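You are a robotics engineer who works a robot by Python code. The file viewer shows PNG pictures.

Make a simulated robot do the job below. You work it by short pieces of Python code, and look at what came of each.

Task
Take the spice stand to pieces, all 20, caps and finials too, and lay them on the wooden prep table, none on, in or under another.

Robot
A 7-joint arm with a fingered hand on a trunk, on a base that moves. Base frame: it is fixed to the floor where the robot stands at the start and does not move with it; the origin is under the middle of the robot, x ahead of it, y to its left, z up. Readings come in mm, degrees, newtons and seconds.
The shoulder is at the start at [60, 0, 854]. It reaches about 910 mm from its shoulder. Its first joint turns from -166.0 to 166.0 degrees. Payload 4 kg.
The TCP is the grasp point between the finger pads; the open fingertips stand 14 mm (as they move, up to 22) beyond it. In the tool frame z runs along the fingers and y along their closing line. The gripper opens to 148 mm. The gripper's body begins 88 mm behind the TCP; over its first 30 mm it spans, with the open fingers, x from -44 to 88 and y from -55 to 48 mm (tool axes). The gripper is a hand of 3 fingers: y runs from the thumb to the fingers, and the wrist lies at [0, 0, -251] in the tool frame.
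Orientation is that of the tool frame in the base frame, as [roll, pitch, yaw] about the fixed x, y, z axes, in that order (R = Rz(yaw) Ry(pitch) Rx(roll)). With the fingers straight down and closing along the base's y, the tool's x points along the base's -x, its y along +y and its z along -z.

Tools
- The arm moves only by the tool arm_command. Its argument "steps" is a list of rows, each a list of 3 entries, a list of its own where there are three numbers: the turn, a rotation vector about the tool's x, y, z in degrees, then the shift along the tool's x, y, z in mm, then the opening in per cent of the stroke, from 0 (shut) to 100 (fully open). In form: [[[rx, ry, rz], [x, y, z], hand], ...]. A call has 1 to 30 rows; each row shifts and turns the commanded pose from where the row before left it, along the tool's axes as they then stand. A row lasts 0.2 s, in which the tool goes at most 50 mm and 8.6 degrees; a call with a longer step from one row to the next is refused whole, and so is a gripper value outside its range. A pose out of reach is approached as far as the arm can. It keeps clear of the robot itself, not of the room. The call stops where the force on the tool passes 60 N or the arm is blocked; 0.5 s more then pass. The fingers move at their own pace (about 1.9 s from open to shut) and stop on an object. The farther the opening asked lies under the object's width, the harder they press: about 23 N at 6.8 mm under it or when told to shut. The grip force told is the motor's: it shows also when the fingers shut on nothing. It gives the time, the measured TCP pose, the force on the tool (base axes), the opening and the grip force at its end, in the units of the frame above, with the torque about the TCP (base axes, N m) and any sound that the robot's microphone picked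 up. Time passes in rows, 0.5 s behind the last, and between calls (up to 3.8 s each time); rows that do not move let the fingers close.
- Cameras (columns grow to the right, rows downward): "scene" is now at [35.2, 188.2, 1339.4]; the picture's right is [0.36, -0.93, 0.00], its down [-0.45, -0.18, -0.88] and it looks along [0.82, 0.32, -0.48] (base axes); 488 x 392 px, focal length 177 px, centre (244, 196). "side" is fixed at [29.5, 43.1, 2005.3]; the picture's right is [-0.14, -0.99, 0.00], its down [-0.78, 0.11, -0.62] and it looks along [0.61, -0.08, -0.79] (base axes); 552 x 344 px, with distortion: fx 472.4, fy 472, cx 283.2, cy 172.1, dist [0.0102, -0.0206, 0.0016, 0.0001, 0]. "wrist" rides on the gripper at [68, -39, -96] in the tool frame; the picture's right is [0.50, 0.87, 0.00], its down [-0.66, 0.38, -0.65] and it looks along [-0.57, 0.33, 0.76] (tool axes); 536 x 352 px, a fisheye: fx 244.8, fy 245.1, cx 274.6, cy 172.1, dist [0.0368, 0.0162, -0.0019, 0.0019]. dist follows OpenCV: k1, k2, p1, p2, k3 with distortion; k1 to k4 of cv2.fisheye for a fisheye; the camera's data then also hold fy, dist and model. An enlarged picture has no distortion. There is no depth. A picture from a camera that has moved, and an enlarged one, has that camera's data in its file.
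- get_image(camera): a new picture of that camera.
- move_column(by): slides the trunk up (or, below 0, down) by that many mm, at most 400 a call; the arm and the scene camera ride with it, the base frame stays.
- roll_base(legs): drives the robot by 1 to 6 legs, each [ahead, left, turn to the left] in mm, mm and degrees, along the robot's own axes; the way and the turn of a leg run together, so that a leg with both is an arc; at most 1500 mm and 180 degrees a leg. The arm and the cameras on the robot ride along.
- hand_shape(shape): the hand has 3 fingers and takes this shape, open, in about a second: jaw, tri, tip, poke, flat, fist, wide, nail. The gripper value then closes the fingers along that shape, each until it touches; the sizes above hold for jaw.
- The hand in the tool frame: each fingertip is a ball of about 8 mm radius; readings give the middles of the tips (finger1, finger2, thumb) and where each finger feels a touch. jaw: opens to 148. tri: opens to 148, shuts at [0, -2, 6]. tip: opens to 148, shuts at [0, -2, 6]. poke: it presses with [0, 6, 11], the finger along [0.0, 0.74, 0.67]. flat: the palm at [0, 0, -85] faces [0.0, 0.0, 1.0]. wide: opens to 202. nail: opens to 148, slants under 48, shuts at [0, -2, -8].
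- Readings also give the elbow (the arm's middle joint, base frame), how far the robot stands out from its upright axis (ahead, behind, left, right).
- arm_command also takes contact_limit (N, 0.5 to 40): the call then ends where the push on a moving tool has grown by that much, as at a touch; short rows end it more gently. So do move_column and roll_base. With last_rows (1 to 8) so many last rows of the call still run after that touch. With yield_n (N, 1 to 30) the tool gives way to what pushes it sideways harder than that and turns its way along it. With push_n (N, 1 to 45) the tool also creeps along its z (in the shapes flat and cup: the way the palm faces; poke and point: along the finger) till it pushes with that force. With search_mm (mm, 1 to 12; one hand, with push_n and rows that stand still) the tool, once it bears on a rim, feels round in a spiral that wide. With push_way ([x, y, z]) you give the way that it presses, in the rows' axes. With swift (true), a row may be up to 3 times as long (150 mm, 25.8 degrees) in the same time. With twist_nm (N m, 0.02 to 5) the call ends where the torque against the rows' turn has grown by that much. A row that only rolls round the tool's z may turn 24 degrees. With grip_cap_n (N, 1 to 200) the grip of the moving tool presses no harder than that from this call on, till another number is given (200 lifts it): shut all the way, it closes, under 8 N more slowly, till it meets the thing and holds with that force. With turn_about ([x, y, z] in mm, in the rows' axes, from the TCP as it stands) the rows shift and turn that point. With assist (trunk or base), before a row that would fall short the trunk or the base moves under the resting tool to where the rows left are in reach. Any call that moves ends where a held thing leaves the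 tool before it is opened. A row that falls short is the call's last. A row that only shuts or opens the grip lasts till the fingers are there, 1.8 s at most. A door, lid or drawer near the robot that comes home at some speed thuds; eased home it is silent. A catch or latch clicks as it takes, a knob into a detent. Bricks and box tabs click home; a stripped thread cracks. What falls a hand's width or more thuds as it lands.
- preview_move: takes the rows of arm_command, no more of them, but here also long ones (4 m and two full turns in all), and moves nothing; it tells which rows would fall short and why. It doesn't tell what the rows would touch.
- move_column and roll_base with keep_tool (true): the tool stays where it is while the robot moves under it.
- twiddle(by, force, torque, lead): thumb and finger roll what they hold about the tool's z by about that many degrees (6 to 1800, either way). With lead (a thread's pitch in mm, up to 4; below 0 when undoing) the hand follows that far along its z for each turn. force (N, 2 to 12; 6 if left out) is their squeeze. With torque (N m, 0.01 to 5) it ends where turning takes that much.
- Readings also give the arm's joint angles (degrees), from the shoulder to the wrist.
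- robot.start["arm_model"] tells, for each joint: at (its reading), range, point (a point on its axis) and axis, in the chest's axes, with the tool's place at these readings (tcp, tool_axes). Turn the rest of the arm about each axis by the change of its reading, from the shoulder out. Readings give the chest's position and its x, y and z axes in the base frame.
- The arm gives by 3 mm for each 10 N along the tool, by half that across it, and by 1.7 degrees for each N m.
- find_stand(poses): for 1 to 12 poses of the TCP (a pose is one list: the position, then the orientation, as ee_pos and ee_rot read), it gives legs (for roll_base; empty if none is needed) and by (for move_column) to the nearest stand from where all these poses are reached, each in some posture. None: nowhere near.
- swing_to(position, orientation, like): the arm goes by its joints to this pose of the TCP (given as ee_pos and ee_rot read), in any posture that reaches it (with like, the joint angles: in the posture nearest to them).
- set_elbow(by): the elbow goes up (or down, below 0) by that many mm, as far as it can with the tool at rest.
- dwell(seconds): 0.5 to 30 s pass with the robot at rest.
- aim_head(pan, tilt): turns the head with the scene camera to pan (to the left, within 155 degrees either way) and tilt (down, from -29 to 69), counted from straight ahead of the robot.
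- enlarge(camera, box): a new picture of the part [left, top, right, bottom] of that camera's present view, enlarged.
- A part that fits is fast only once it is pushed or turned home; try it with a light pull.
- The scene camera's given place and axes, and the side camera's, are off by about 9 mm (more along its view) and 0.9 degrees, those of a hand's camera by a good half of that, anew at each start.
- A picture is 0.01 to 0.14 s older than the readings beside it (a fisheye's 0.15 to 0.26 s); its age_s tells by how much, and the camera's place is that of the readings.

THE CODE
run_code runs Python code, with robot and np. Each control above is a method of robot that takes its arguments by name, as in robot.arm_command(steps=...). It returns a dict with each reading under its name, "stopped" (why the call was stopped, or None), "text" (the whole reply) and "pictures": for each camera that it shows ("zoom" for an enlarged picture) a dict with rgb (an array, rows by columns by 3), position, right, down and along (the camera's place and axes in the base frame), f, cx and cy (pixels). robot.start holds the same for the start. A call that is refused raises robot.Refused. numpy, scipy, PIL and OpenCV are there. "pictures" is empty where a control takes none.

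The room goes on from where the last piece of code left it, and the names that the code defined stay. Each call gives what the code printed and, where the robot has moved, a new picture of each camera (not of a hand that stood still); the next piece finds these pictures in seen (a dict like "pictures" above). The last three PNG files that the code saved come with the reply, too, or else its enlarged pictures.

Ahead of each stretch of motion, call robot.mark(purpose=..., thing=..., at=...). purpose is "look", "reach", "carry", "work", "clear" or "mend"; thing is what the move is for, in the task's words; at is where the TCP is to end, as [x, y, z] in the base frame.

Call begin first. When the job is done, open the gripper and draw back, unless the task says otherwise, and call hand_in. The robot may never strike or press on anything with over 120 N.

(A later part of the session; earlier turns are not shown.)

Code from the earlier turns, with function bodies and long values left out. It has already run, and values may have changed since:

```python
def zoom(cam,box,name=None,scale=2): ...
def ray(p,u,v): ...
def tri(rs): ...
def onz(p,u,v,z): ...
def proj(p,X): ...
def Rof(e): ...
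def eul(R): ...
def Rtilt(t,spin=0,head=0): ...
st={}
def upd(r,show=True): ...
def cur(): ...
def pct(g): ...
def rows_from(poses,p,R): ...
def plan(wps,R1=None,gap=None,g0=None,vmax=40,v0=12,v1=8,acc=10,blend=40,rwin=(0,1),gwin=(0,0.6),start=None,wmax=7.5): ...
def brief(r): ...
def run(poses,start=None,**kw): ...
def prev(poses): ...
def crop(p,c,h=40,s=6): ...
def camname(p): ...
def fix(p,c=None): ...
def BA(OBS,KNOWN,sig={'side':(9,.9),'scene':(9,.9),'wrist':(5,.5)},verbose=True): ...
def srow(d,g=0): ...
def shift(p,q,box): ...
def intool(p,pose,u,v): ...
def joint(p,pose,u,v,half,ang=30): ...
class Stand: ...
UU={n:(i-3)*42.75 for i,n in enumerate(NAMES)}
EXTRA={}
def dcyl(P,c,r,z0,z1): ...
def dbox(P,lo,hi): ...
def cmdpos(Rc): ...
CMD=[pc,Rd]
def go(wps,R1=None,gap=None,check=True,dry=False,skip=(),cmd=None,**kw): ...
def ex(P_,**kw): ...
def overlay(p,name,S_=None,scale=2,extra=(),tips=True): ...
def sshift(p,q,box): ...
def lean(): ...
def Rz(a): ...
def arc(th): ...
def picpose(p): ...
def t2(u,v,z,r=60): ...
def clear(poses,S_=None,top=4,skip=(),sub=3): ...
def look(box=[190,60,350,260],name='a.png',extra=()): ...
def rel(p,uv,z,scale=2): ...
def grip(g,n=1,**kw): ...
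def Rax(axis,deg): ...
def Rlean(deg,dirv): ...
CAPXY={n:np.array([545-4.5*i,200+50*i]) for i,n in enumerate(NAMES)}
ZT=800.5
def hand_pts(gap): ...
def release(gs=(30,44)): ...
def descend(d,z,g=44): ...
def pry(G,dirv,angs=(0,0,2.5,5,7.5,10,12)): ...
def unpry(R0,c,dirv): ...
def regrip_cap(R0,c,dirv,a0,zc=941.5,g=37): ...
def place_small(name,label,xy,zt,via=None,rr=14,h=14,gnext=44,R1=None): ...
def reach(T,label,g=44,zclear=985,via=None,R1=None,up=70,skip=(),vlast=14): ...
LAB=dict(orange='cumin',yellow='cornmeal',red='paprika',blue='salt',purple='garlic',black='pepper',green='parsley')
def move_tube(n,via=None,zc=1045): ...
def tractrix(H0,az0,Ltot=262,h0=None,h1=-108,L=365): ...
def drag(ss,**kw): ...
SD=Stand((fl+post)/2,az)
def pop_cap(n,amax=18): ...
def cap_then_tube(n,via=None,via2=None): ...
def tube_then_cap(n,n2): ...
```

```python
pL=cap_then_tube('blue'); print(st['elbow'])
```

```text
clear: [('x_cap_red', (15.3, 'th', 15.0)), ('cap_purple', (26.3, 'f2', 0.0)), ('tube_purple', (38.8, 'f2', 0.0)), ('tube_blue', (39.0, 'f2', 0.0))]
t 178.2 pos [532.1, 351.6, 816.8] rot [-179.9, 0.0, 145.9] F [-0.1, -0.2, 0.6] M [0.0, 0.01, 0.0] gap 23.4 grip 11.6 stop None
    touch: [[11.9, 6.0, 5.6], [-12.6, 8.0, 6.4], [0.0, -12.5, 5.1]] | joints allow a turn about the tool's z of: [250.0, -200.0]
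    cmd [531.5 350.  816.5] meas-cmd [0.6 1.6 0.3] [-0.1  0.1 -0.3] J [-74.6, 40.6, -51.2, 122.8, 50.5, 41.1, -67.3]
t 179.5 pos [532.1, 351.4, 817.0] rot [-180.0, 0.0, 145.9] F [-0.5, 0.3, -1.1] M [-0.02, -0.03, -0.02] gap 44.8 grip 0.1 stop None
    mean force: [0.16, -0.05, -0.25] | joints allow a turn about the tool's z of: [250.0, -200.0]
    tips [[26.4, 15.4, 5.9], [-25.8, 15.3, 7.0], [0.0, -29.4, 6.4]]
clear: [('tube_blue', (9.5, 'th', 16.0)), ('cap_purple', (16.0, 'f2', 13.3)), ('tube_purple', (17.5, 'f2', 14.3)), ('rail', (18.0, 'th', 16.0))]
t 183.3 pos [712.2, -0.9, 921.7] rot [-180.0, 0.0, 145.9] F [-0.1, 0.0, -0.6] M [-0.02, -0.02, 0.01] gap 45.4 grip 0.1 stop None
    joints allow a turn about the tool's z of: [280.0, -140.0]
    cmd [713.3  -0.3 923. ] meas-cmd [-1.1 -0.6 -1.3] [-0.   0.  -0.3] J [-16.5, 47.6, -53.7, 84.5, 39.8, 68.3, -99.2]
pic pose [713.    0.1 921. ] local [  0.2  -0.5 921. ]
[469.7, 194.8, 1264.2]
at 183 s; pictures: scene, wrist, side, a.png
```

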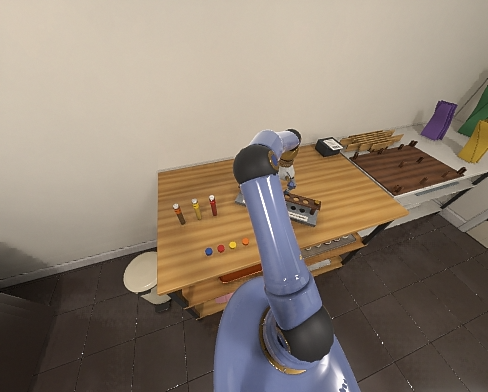

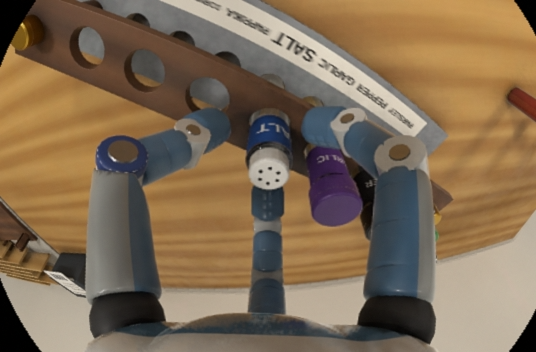

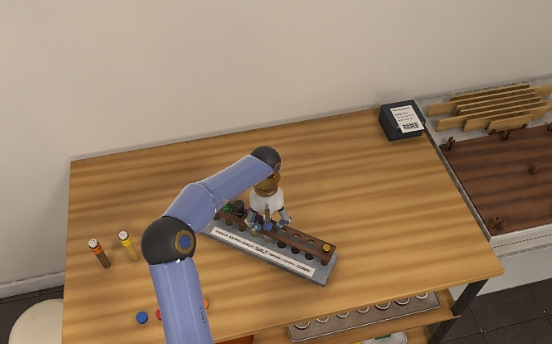

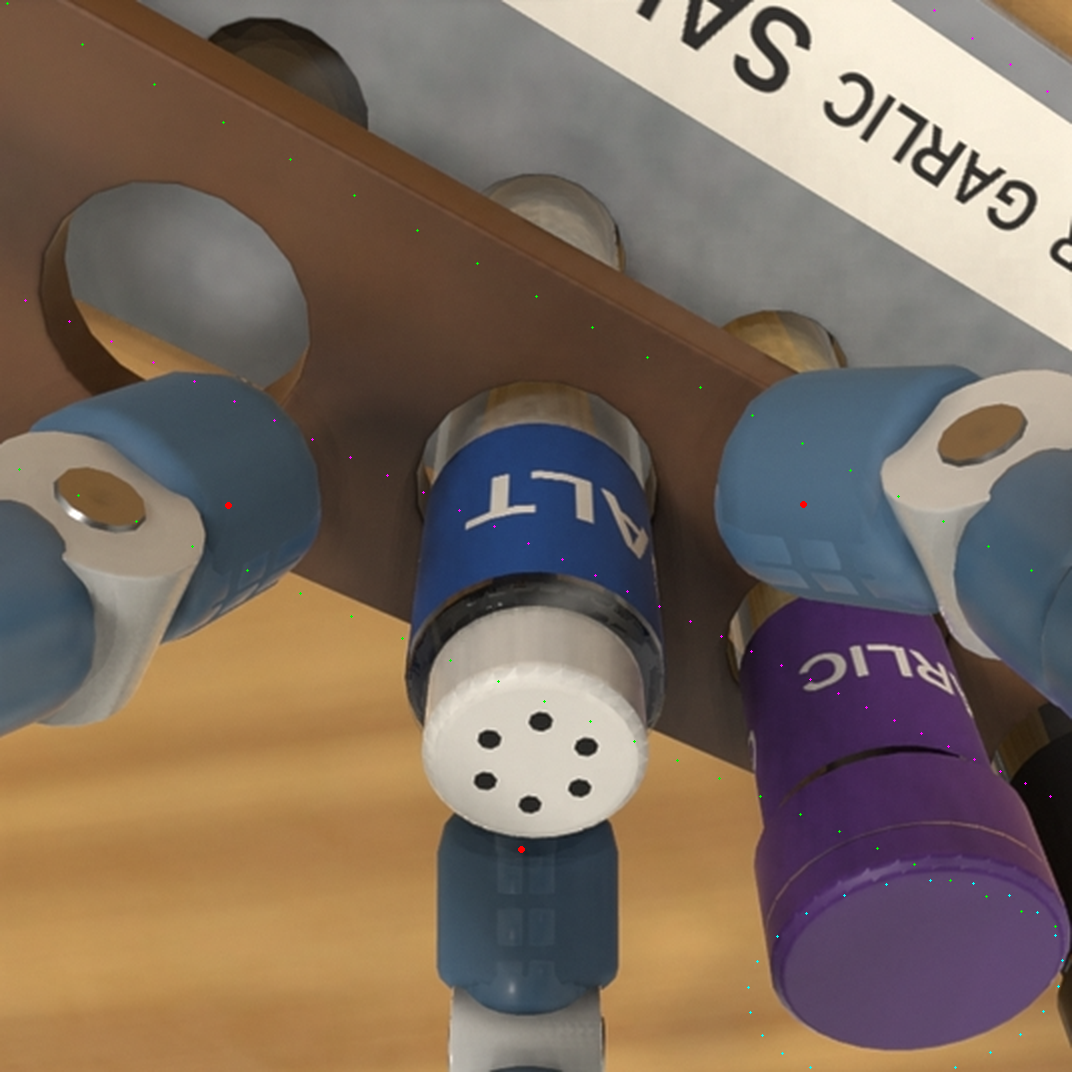

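```python
r=move_tube('blue')
```

```text
t 185.0 pos [711.4, -0.2, 921.5] rot [-180.0, 0.0, 145.9] F [-0.2, 0.2, -1.3] M [-0.02, -0.01, 0.02] gap 22.0 grip 11.7 stop None
    mean force: [0.13, 0.03, 0.12] | touch: [[11.5, 4.4, 4.7], [-10.8, 6.0, 5.7], [0.8, -13.1, 5.2]] | joints allow a turn about the tool's z of: [280.0, -140.0]
    tips [[16.5, 8.6, 4.6], [-14.9, 7.8, 5.1], [-0.1, -18.4, 4.4]]
clear: [('cap_purple', (17.9, 'held', 0.0)), ('tube_purple', (20.7, 'held', 0.0)), ('x_tube_orange', (32.4, 'f2', 17.0)), ('rail', (34.0, 'held', 0.0))]
t 190.4 pos [634.6, 497.9, 924.8] rot [-179.9, -0.1, 145.9] F [-0.8, 1.0, -0.6] M [-0.01, -0.01, -0.02] gap 22.5 grip 12.0 stop None
    touch: [[12.1, 4.8, 5.2], [-9.9, 6.1, 6.6], [1.0, -13.3, 5.3]] | joints allow a turn about the tool's z of: [220.0, -180.0]
    cmd [632. 498. 926.] meas-cmd [ 2.6 -0.1 -1.2] [-0.   0.1 -0.3] J [-70.2, 51.8, -54.8, 76.8, 42.3, 72.7, -42.3]
t 192.2 pos [633.7, 500.3, 915.5] rot [-180.0, 0.0, 145.9] F [0.7, 0.1, 0.0] M [-0.05, 0.02, 0.02] gap 22.7 grip 11.7 stop stopped in row 6: the force on the tool changed by as much as was asked; the commanded pose now lies on the row's line, as far along as the tool got
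    touch: [[11.8, 4.8, 5.1], [-10.2, 5.7, 5.6], [0.8, -12.9, 5.4]] | joints allow a turn about the tool's z of: [220.0, -190.0] | stopped in row 6: the force on the tool changed by as much as was asked; the commanded pose now lies on the row's line, as far along as the tool got
    cmd [633.8 499.6 914.7] meas-cmd [-0.1  0.7  0.8] [-0.   0.  -0.3] J [-70.2, 52.2, -54.0, 77.5, 42.5, 71.3, -42.4]
at 192 s; pictures: scene, wrist, side, a.png
```

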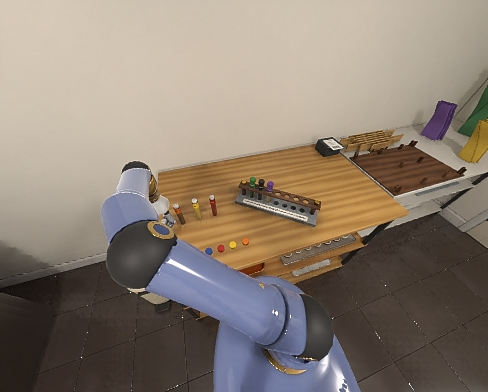

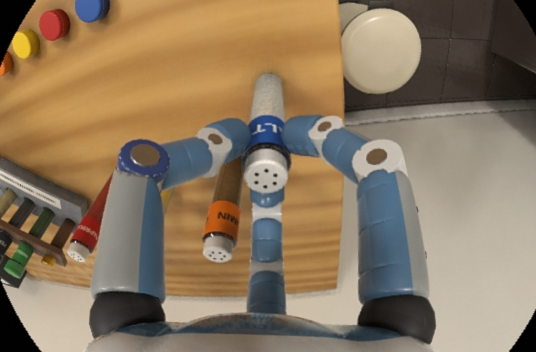

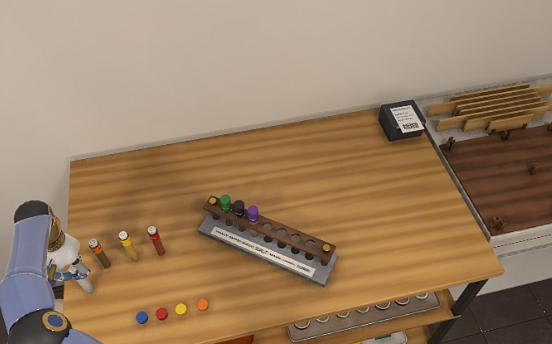

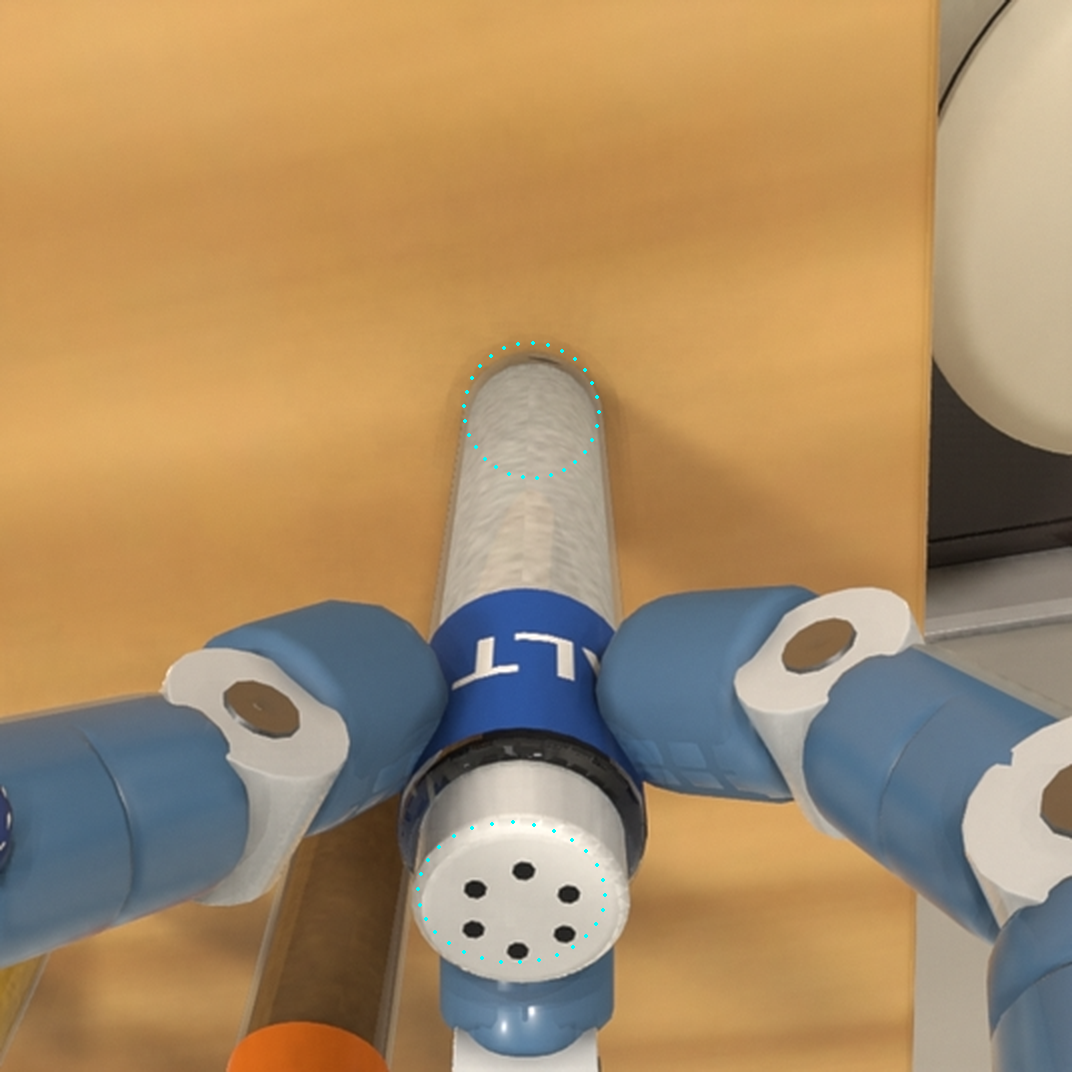

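```python
pL=tube_then_cap('blue','purple')
```

```text
t 193.8 pos [633.7, 500.3, 915.8] rot [-180.0, 0.0, 145.9] F [0.6, -0.2, 0.8] M [0.03, 0.02, 0.02] gap 44.0 grip 0.1 stop None
    mean force: [-0.07, 0.15, 0.14] | joints allow a turn about the tool's z of: [220.0, -190.0]
clear: [('cap_purple', (8.0, 'f2', 16.3)), ('tube_purple', (9.5, 'f2', 17.0)), ('x_tube_blue', (14.6, 'f1', 0.0)), ('cap_black', (16.0, 'f2', 15.0))]
t 197.9 pos [732.2, 33.6, 929.8] rot [-180.0, -0.1, 145.9] F [0.0, 0.3, -0.8] M [0.0, 0.0, -0.04] gap 44.2 grip 0.1 stop None
    joints allow a turn about the tool's z of: [280.0, -140.0]
    cmd [737.1  35.2 930.3] meas-cmd [-4.9 -1.6 -0.5] [ 0.1  0.1 -0.3] J [-19.5, 49.0, -54.1, 80.3, 40.3, 71.0, -94.2]
pic pose [733.7  33.9 929.5] local [ 39.7  -2.1 929.5]
at 198 s; pictures: scene, wrist, side, a.png
```

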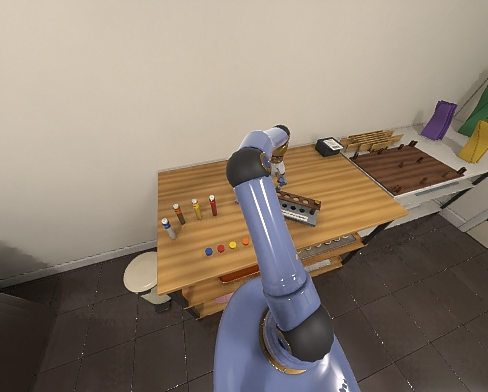

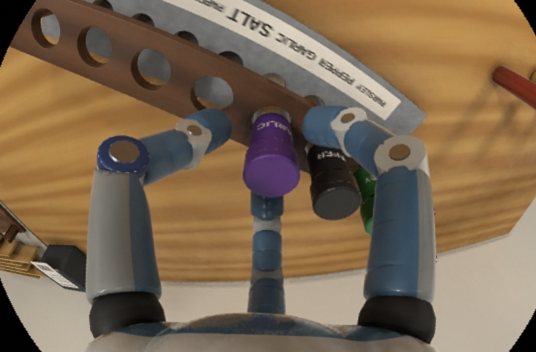

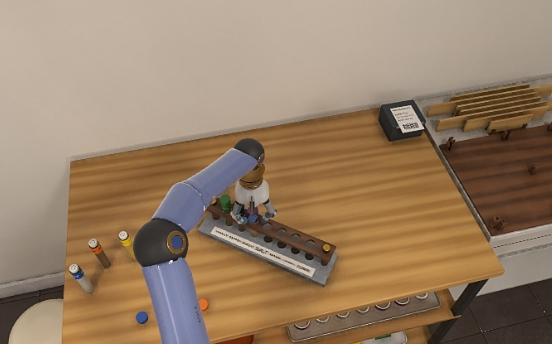

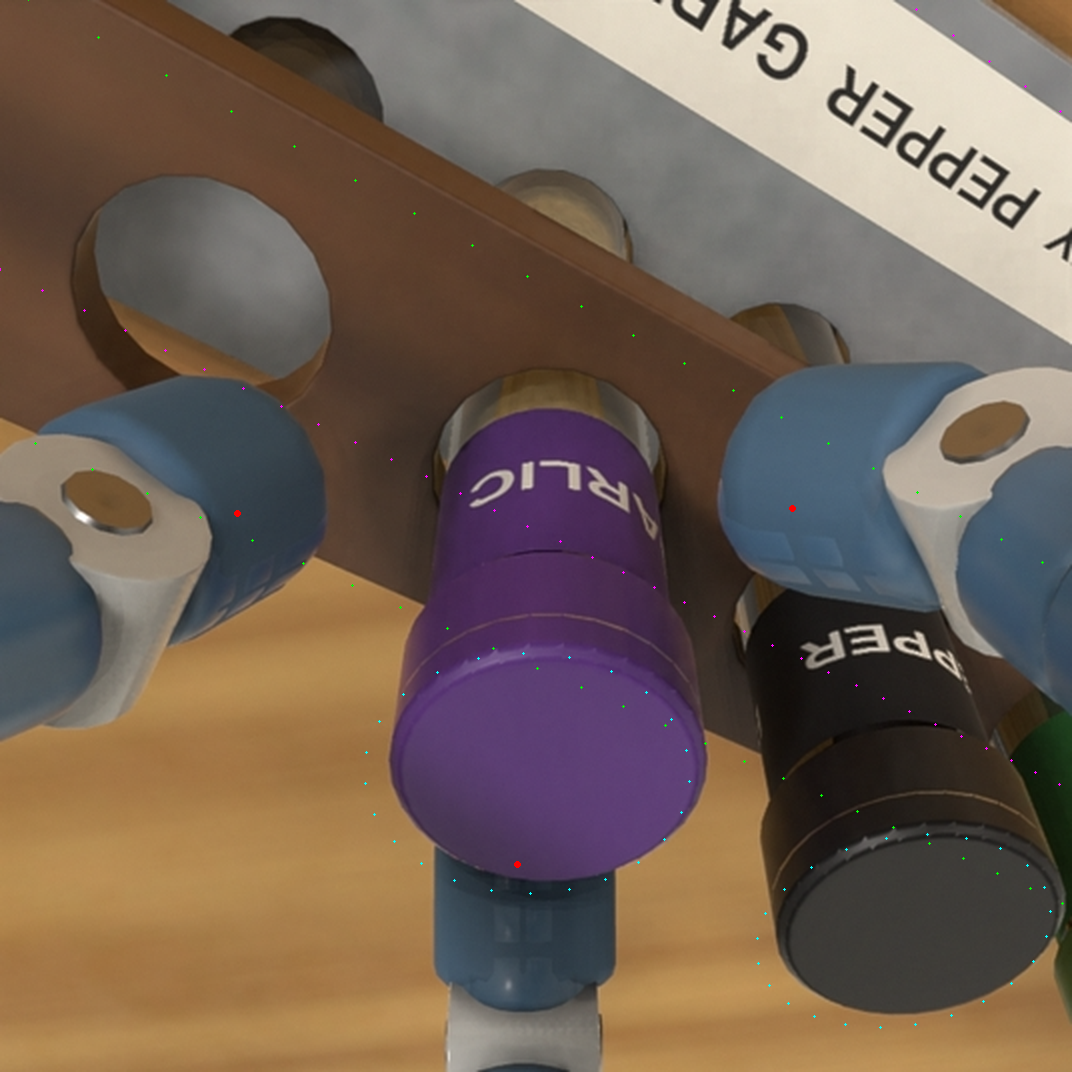

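```python
ok,R0,c,camdir=pop_cap('purple')
```

```text
t 199.6 pos [732.6, 33.8, 929.7] rot [179.8, 0.1, 145.9] F [0.4, 0.1, -0.1] M [0.06, -0.05, -0.01] gap 20.2 grip 16.5 stop None
    mean force: [0.36, 0.04, -0.1] | touch: [[12.6, 6.9, 5.0], [-10.2, 6.3, 4.3], [-0.1, -10.8, 2.7]] | joints allow a turn about the tool's z of: [280.0, -140.0]
    tips [[17.0, 8.8, 5.7], [-15.5, 7.9, 5.3], [-0.1, -14.6, 5.0]]
t 201.3 pos [731.3, 35.0, 928.2] rot [170.9, 15.2, 144.8] F [-2.1, 0.4, -0.4] M [0.06, 0.27, 0.0] gap 20.0 grip 19.7 stop None
    touch: [[11.9, 8.1, 4.9], [-11.5, 7.1, 5.3], [1.6, -9.2, 5.6]] | joints allow a turn about the tool's z of: [290.0, -150.0] | heard: pop
    cmd [735.6  35.3 928.9] meas-cmd [-4.3 -0.3 -0.7] [ 0.1  0.3 -0.2] J [-24.6, 36.8, -52.2, 101.9, 48.7, 45.2, -106.1]
t 202.7 pos [732.1, 34.2, 927.3] rot [170.8, 15.5, 144.7] F [-0.1, 0.5, -0.1] M [0.01, 0.01, 0.0] gap 36.2 grip 0.1 stop None
    mean force: [-0.6, 0.22, 0.49] | joints allow a turn about the tool's z of: [290.0, -150.0]
    tips [[23.8, 13.4, 6.2], [-23.1, 12.8, 5.8], [0.6, -26.1, 5.2]]
t 204.0 pos [733.9, 35.2, 941.3] rot [179.8, -0.1, 145.8] F [0.4, 0.0, 0.5] M [0.01, 0.03, -0.01] gap 36.2 grip 0.0 stop None
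    joints allow a turn about the tool's z of: [280.0, -140.0]
    cmd [737.1  35.2 942.5] meas-cmd [-3.2 -0.  -1.2] [ 0.2 -0.  -0.4] J [-19.4, 47.7, -54.1, 79.7, 39.3, 72.3, -93.5]
t 205.3 pos [734.2, 34.5, 943.1] rot [179.7, 0.0, 145.8] F [0.3, 0.5, 0.5] M [-0.01, -0.01, 0.02] gap 23.1 grip 12.3 stop None
    mean force: [-0.19, -0.09, 0.24] | touch: [[12.7, 6.9, 5.9], [-13.6, 6.5, 5.9], [0.4, -11.4, 5.1]] | joints allow a turn about the tool's z of: [280.0, -140.0]
    tips [[17.5, 9.8, 6.3], [-17.8, 9.6, 5.7], [-0.1, -18.5, 5.2]]
t 206.6 pos [734.3, 34.3, 968.1] rot [179.7, 0.0, 145.8] F [0.7, 0.3, -0.9] M [0.01, 0.03, 0.01] gap 23.1 grip 11.5 stop None
    touch: [[12.9, 6.6, 6.6], [-12.7, 5.9, 5.8], [0.4, -12.0, 5.2]] | joints allow a turn about the tool's z of: [280.0, -90.0]
    cmd [737.1  35.2 968.5] meas-cmd [-2.8 -0.9 -0.4] [ 0.2 -0.2 -0.4] J [-19.3, 45.9, -54.6, 77.5, 37.6, 75.2, -92.2]
at 207 s; pictures: scene, wrist, side, a.png, b.png
```

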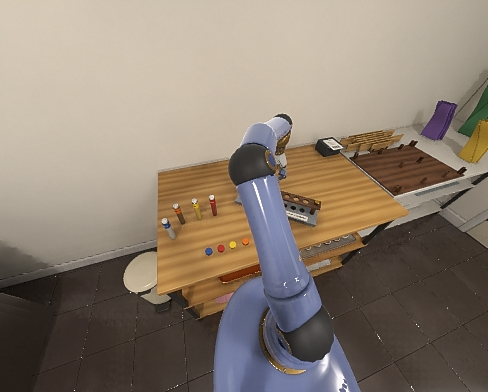

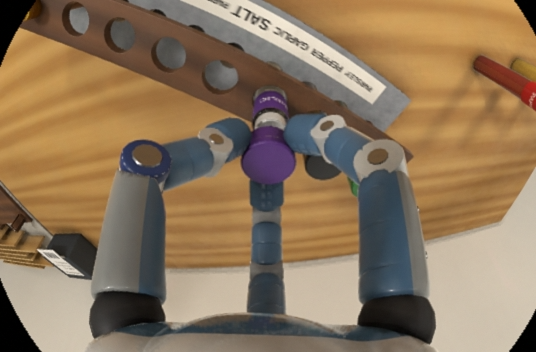

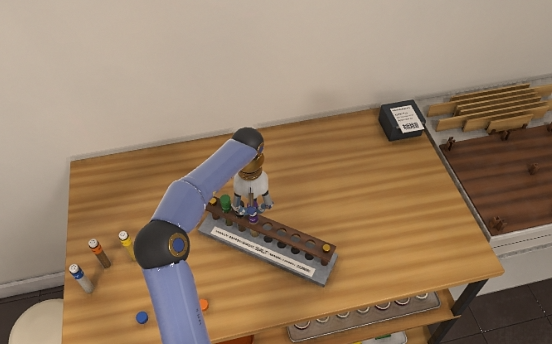

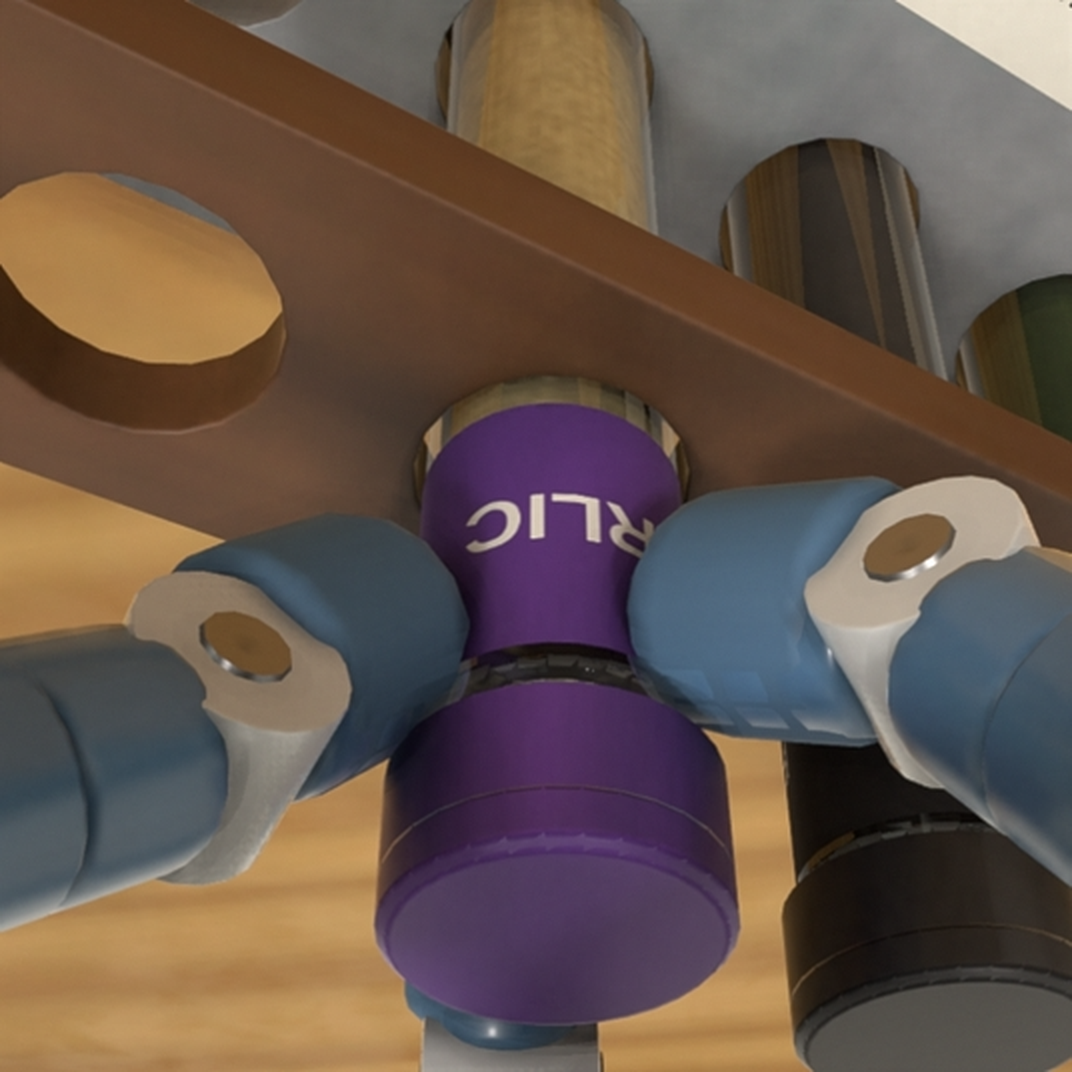

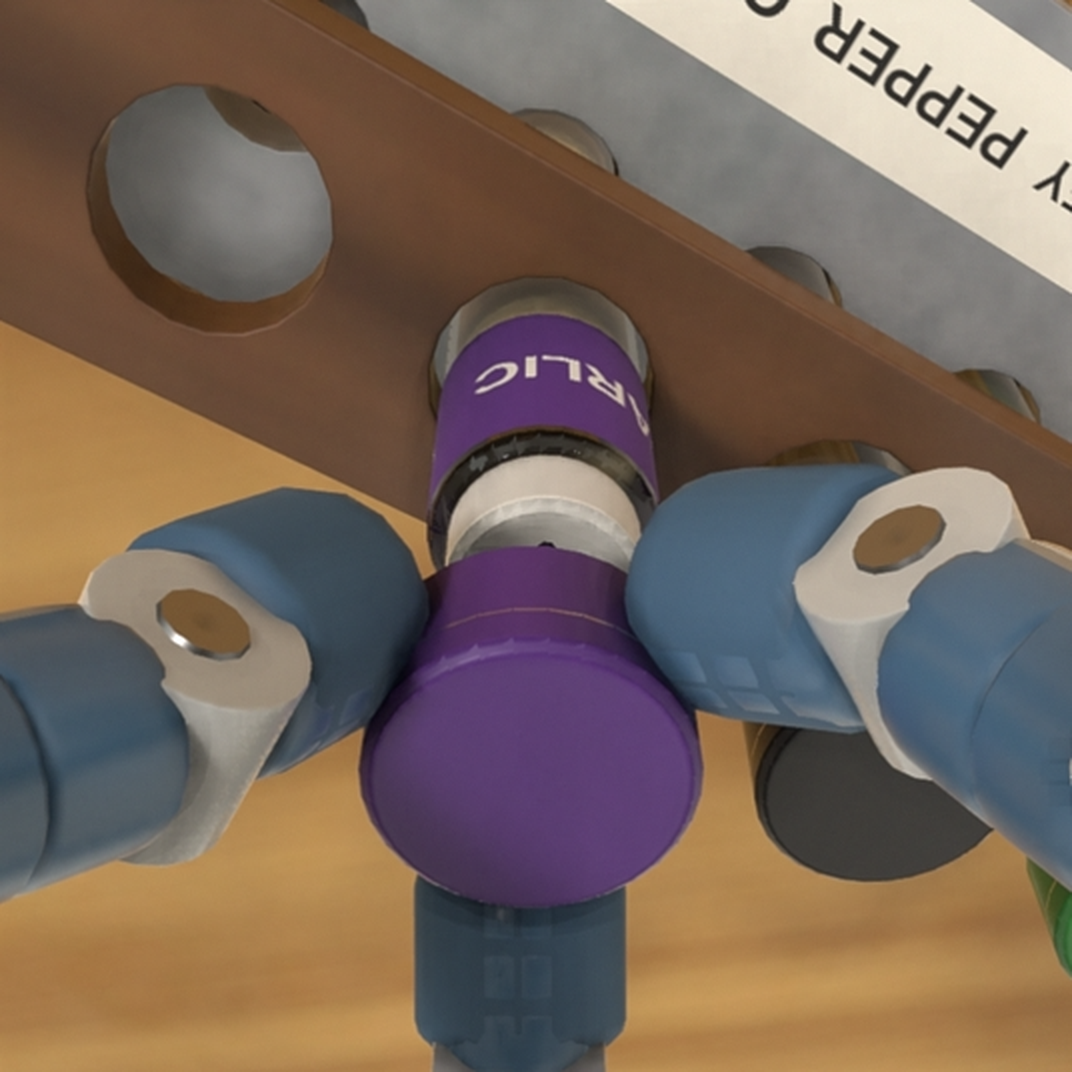

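```python
def tube_margin(wp,g):
    P_=plan(wp,None,g,start=CMD,blend=45,vmax=42); best=1e9
    for (p,R,_) in P_:
        hp=hand_pts(g); W=np.array([q for _,q,_ in hp])@R.T+p; rad=np.array([x for *_,x in hp])
        for n,(c_,r_,h) in EXTRA.items():
            if n.startswith('tube'): best=min(best,(dcyl(W,c_,r_,ZT,ZT+h)-rad).min())
    return round(best,1)
xy=CAPXY['purple']; print(tube_margin([CMD[0]+[-17,30,14],[xy[0],xy[1],885],[xy[0],xy[1],816]],44))
pL=cap_then_tube('purple')
```

```text
67.7
clear: [('x_cap_blue', (15.3, 'th', 16.0)), ('cap_black', (26.9, 'f2', 0.0)), ('tube_purple', (38.4, 'f2', 0.0)), ('tube_black', (39.3, 'f2', 0.0))]
t 210.6 pos [527.1, 400.9, 817.6] rot [179.9, 0.2, 145.8] F [-0.2, -0.1, -0.6] M [0.0, -0.02, 0.0] gap 23.2 grip 12.2 stop None
    touch: [[13.1, 6.3, 6.0], [-13.0, 7.8, 6.6], [0.0, -11.9, 4.8]] | joints allow a turn about the tool's z of: [250.0, -210.0]
    cmd [527.  400.  816.5] meas-cmd [0.1 0.9 1.1] [-0.  -0.2 -0.4] J [-78.5, 42.4, -49.6, 117.8, 49.0, 42.9, -58.5]
t 212.0 pos [527.0, 400.8, 817.7] rot [179.9, 0.2, 145.8] F [-0.6, -0.1, -0.8] M [0.04, -0.01, -0.01] gap 43.7 grip 0.0 stop None
    mean force: [-0.07, 0.11, 0.02] | joints allow a turn about the tool's z of: [250.0, -210.0]
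    tips [[26.1, 14.5, 5.9], [-26.3, 15.3, 5.3], [-0.5, -28.9, 6.1]]
clear: [('tube_purple', (9.5, 'f2', 16.0)), ('cap_black', (16.0, 'f2', 13.3)), ('tube_black', (17.5, 'f2', 14.3)), ('rail', (18.0, 'th', 16.0))]
t 215.9 pos [734.4, 33.8, 922.8] rot [179.9, 0.1, 145.8] F [0.4, -0.6, 0.6] M [0.02, 0.0, 0.01] gap 44.7 grip 0.0 stop None
    joints allow a turn about the tool's z of: [280.0, -140.0]
    cmd [737.1  35.2 923. ] meas-cmd [-2.7 -1.4 -0.2] [ 0.  -0.1 -0.4] J [-19.0, 48.8, -52.8, 81.1, 39.8, 69.6, -94.1]
pic pose [733.7  32.3 923.6] local [ 38.4  -1.2 923.6]
at 216 s; pictures: scene, wrist, side, a.png
```

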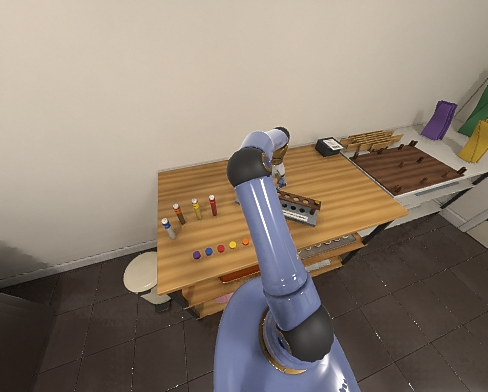

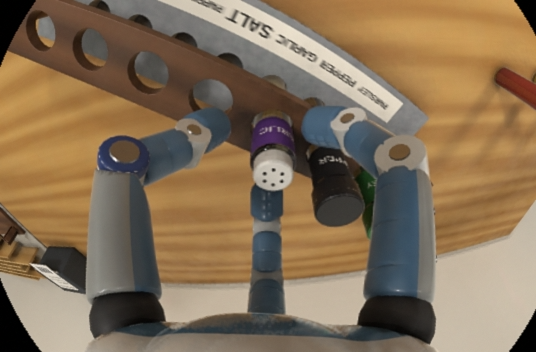

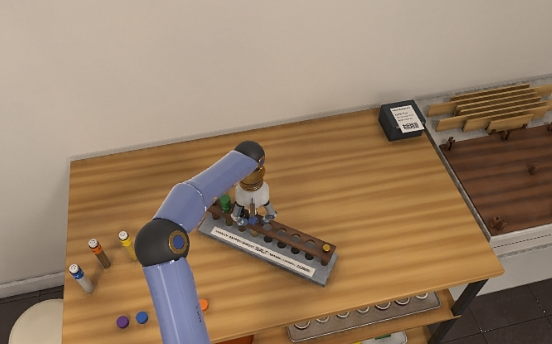

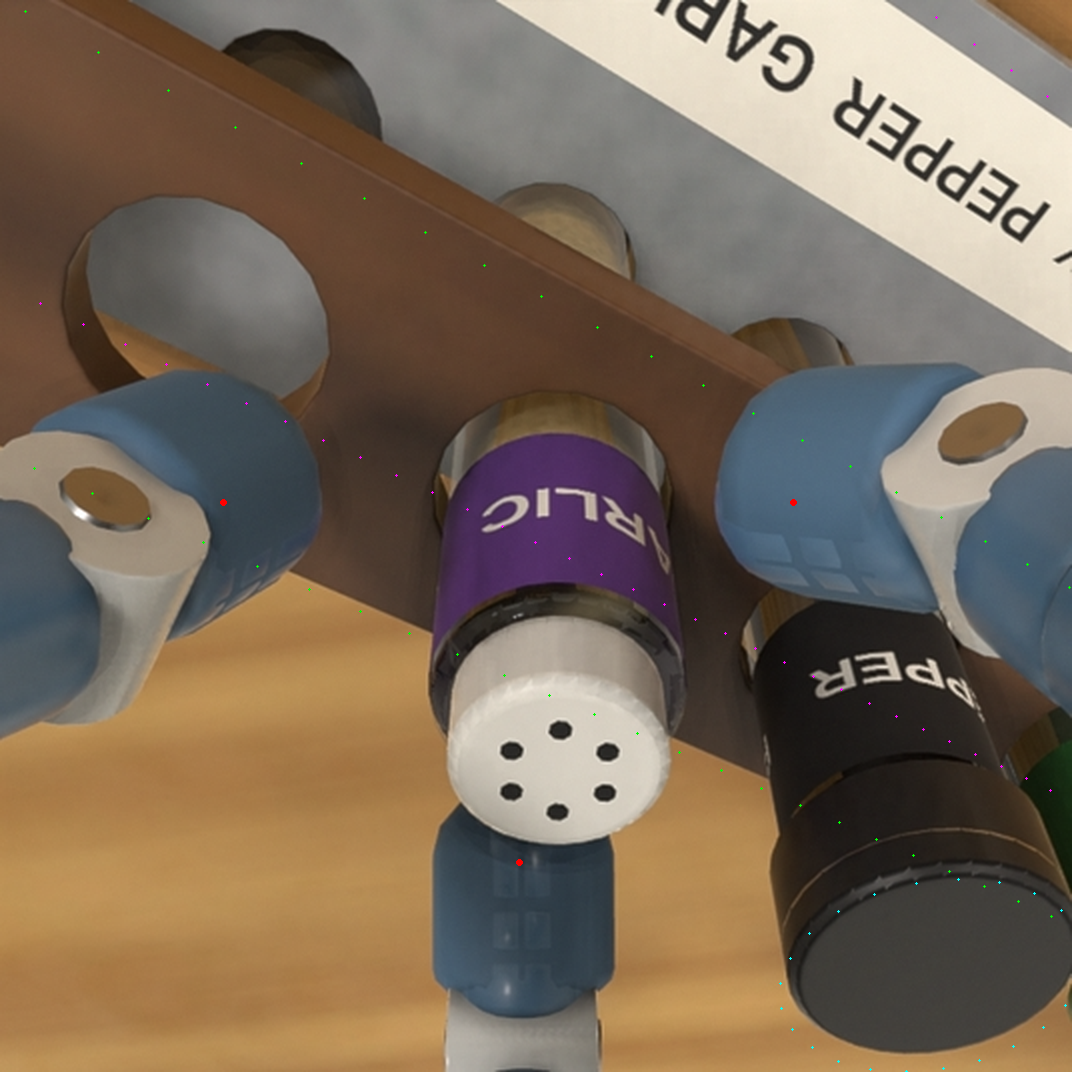

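```python
r=move_tube('purple')
```

```text
t 217.7 pos [734.3, 33.8, 923.0] rot [179.9, 0.1, 145.8] F [0.0, -0.3, -0.3] M [0.03, -0.02, -0.02] gap 19.9 grip 11.7 stop None
    mean force: [0.03, -0.11, 0.18] | touch: [[11.1, 7.3, 5.0], [-11.8, 7.8, 5.2], [-0.7, -9.2, 5.0]] | joints allow a turn about the tool's z of: [280.0, -140.0]
    tips [[16.3, 9.4, 6.7], [-16.6, 9.7, 5.6], [-0.4, -14.1, 5.2]]
clear: [('cap_black', (18.0, 'held', 0.0)), ('tube_black', (20.8, 'held', 0.0)), ('x_tube_blue', (28.5, 'f1', 14.0)), ('x_tube_orange', (29.7, 'f2', 14.0))]
t 222.4 pos [639.6, 422.9, 926.4] rot [180.0, 0.1, 145.8] F [-0.5, 0.6, 0.5] M [0.01, 0.0, 0.0] gap 20.3 grip 12.1 stop None
    touch: [[11.4, 9.5, 4.7], [-12.1, 8.7, 5.5], [-0.5, -8.2, 4.9]] | joints allow a turn about the tool's z of: [240.0, -190.0]
    cmd [640. 423. 926.] meas-cmd [-0.4 -0.1  0.4] [-0.1 -0.1 -0.4] J [-68.5, 45.7, -56.1, 88.7, 40.0, 67.5, -51.4]
t 224.0 pos [639.4, 422.5, 915.7] rot [179.9, 0.2, 145.8] F [0.0, -0.1, 1.7] M [0.0, -0.01, -0.03] gap 20.0 grip 12.3 stop stopped in row 6: the force on the tool changed by as much as was asked; the commanded pose now lies on the row's line, as far along as the tool got
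    touch: [[11.3, 8.8, 5.4], [-11.8, 8.9, 5.2], [0.3, -7.2, 5.2]] | joints allow a turn about the tool's z of: [240.0, -190.0] | stopped in row 6: the force on the tool changed by as much as was asked; the commanded pose now lies on the row's line, as far along as the tool got
    cmd [639.4 423.  915.8] meas-cmd [-0.  -0.5 -0.1] [-0.  -0.2 -0.4] J [-68.1, 46.3, -55.3, 89.2, 40.5, 66.2, -51.8]
at 224 s; pictures: scene, wrist, side, a.png
```

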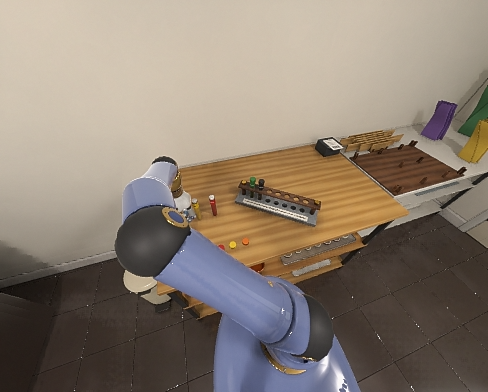

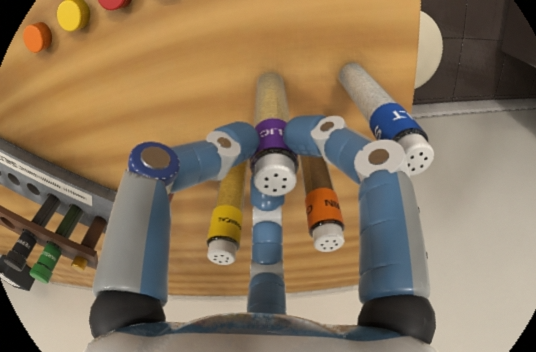

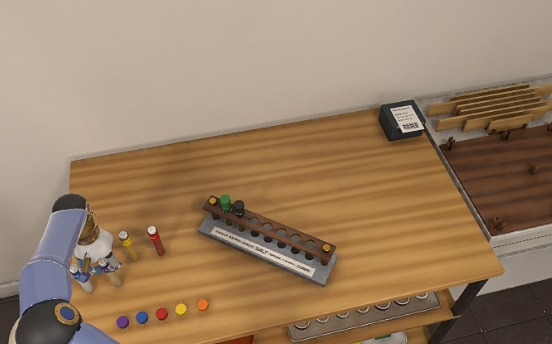

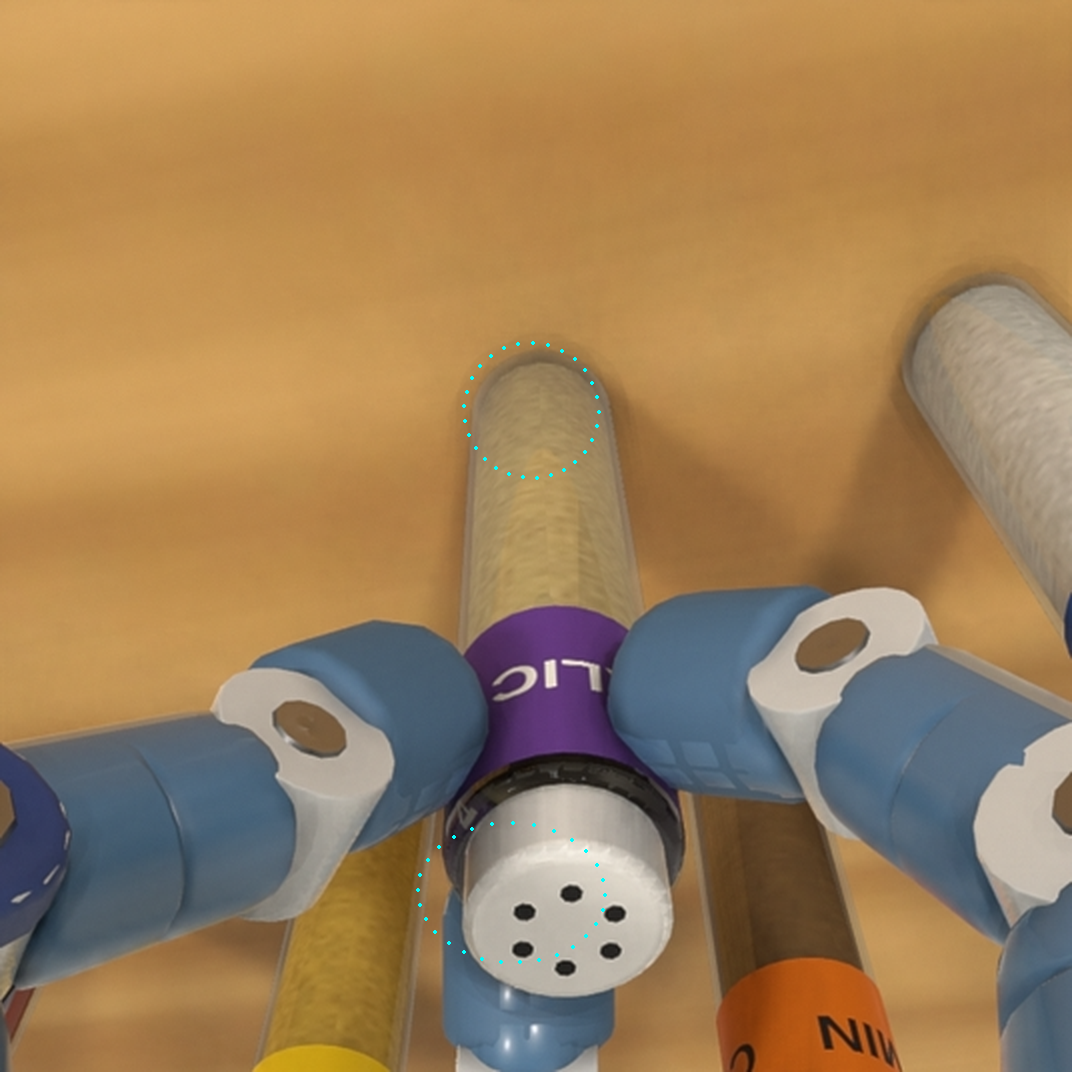

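```python
UU['black']+=2.2; UU['green']+=2.2
pL=tube_then_cap('purple','black')
```

```text
t 226.1 pos [639.4, 422.6, 915.2] rot [179.9, 0.1, 145.8] F [-0.2, -0.2, -0.1] M [0.03, 0.03, -0.02] gap 42.6 grip 0.0 stop None
    mean force: [0.08, -0.06, 0.5] | joints allow a turn about the tool's z of: [240.0, -190.0]
clear: [('cap_black', (8.0, 'th', 14.3)), ('tube_black', (9.5, 'f2', 15.0)), ('x_tube_purple', (14.2, 'th', 0.0)), ('cap_green', (16.0, 'f2', 13.0))]
t 229.7 pos [761.4, 72.6, 929.0] rot [179.9, 0.1, 145.8] F [0.6, 0.3, 0.0] M [0.01, 0.02, -0.03] gap 42.5 grip 0.1 stop None
    joints allow a turn about the tool's z of: [270.0, -130.0]
    cmd [762.1  72.6 930.3] meas-cmd [-0.7  0.  -1.3] [ 0.  -0.1 -0.4] J [-20.6, 51.1, -51.6, 74.3, 39.8, 72.9, -87.6]
pic pose [761.5  71.9 929.3] local [ 86.8  -0.1 929.3]
at 230 s; pictures: scene, wrist, side, a.png
```

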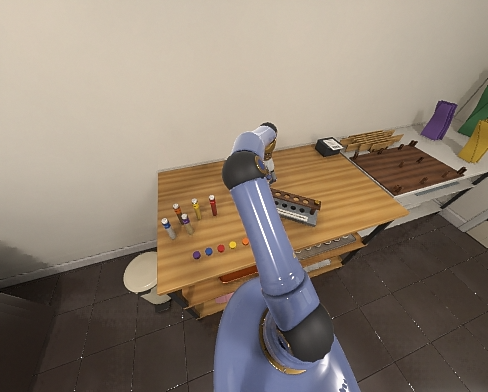

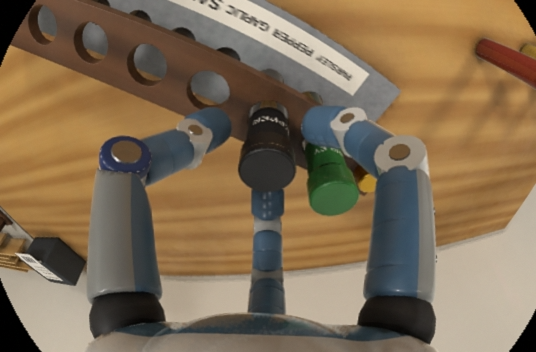

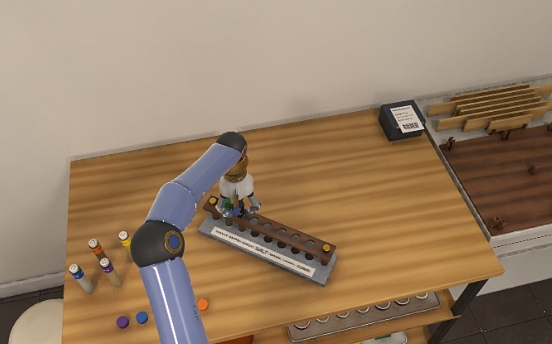

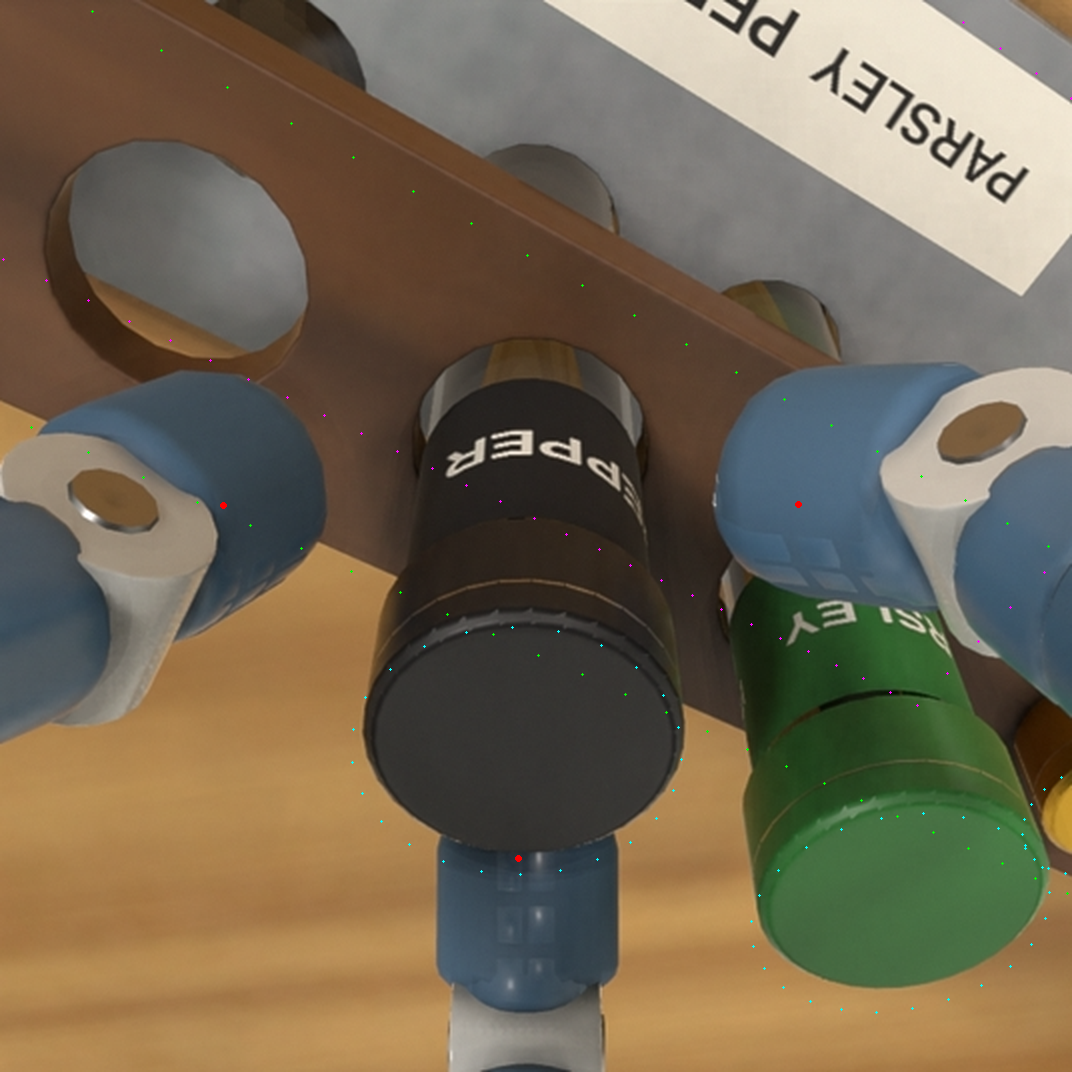

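```python
ok,R0,c,camdir=pop_cap('black')
```

```text
t 231.4 pos [761.4, 72.5, 928.9] rot [180.0, 0.2, 145.8] F [-0.3, -0.4, 0.4] M [-0.01, 0.0, 0.07] gap 19.0 grip 15.4 stop None
    mean force: [0.04, -0.25, 0.06] | touch: [[11.7, 6.7, 5.3], [-10.3, 8.1, 4.9], [0.3, -8.9, 4.6]] | joints allow a turn about the tool's z of: [270.0, -130.0]
    tips [[16.1, 9.4, 5.1], [-16.0, 10.1, 5.7], [0.6, -13.5, 5.3]]
t 233.1 pos [757.6, 72.2, 928.2] rot [171.0, 15.5, 144.8] F [-2.3, 0.0, 0.0] M [-0.01, 0.22, 0.01] gap 18.5 grip 19.6 stop None
    touch: [[11.5, 8.1, 4.3], [-12.3, 8.5, 5.8], [0.2, -9.0, 6.2]] | joints allow a turn about the tool's z of: [280.0, -150.0] | heard: pop
    cmd [760.6  72.7 928.9] meas-cmd [-3.  -0.5 -0.7] [-0.2  0.1 -0.2] J [-28.3, 39.9, -52.3, 97.4, 48.3, 46.3, -99.6]
t 234.4 pos [759.0, 71.8, 928.2] rot [170.9, 15.7, 144.7] F [-1.0, -0.2, -0.3] M [-0.02, -0.02, 0.0] gap 37.2 grip 0.0 stop None
    mean force: [-0.7, -0.17, 0.46] | joints allow a turn about the tool's z of: [280.0, -150.0]
    tips [[24.0, 14.2, 5.4], [-23.2, 14.0, 5.5], [0.2, -27.3, 6.6]]
t 235.6 pos [759.7, 70.8, 941.2] rot [-180.0, 0.1, 145.8] F [-0.3, -0.6, 0.8] M [0.04, -0.01, 0.01] gap 37.0 grip 0.0 stop None
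    joints allow a turn about the tool's z of: [270.0, -130.0]
    cmd [762.1  72.6 942.5] meas-cmd [-2.4 -1.8 -1.3] [-0.1 -0.1 -0.4] J [-21.4, 50.8, -53.8, 73.6, 40.4, 74.8, -87.9]
t 236.7 pos [759.8, 70.9, 941.1] rot [-180.0, 0.1, 145.8] F [0.6, 1.2, 0.2] M [0.01, 0.0, 0.01] gap 24.2 grip 12.4 stop None
    mean force: [0.31, 0.11, 0.24] | touch: [[12.9, 7.3, 4.4], [-11.8, 8.3, 5.3], [-0.1, -13.1, 5.1]] | joints allow a turn about the tool's z of: [270.0, -130.0]
    tips [[17.4, 10.8, 5.2], [-16.6, 10.6, 6.7], [0.7, -19.3, 5.3]]
t 238.0 pos [760.4, 71.1, 967.5] rot [-180.0, 0.1, 145.8] F [-0.4, 0.5, 0.3] M [-0.04, 0.0, -0.02] gap 24.6 grip 12.1 stop None
    touch: [[13.2, 7.3, 5.2], [-11.0, 7.0, 6.7], [0.1, -13.7, 4.7]] | joints allow a turn about the tool's z of: [270.0, -100.0]
    cmd [762.1  72.6 968.5] meas-cmd [-1.7 -1.5 -1. ] [-0.1 -0.1 -0.4] J [-20.9, 49.1, -54.1, 71.1, 38.8, 77.9, -86.7]
at 238 s; pictures: scene, wrist, side, a.png, b.png
```

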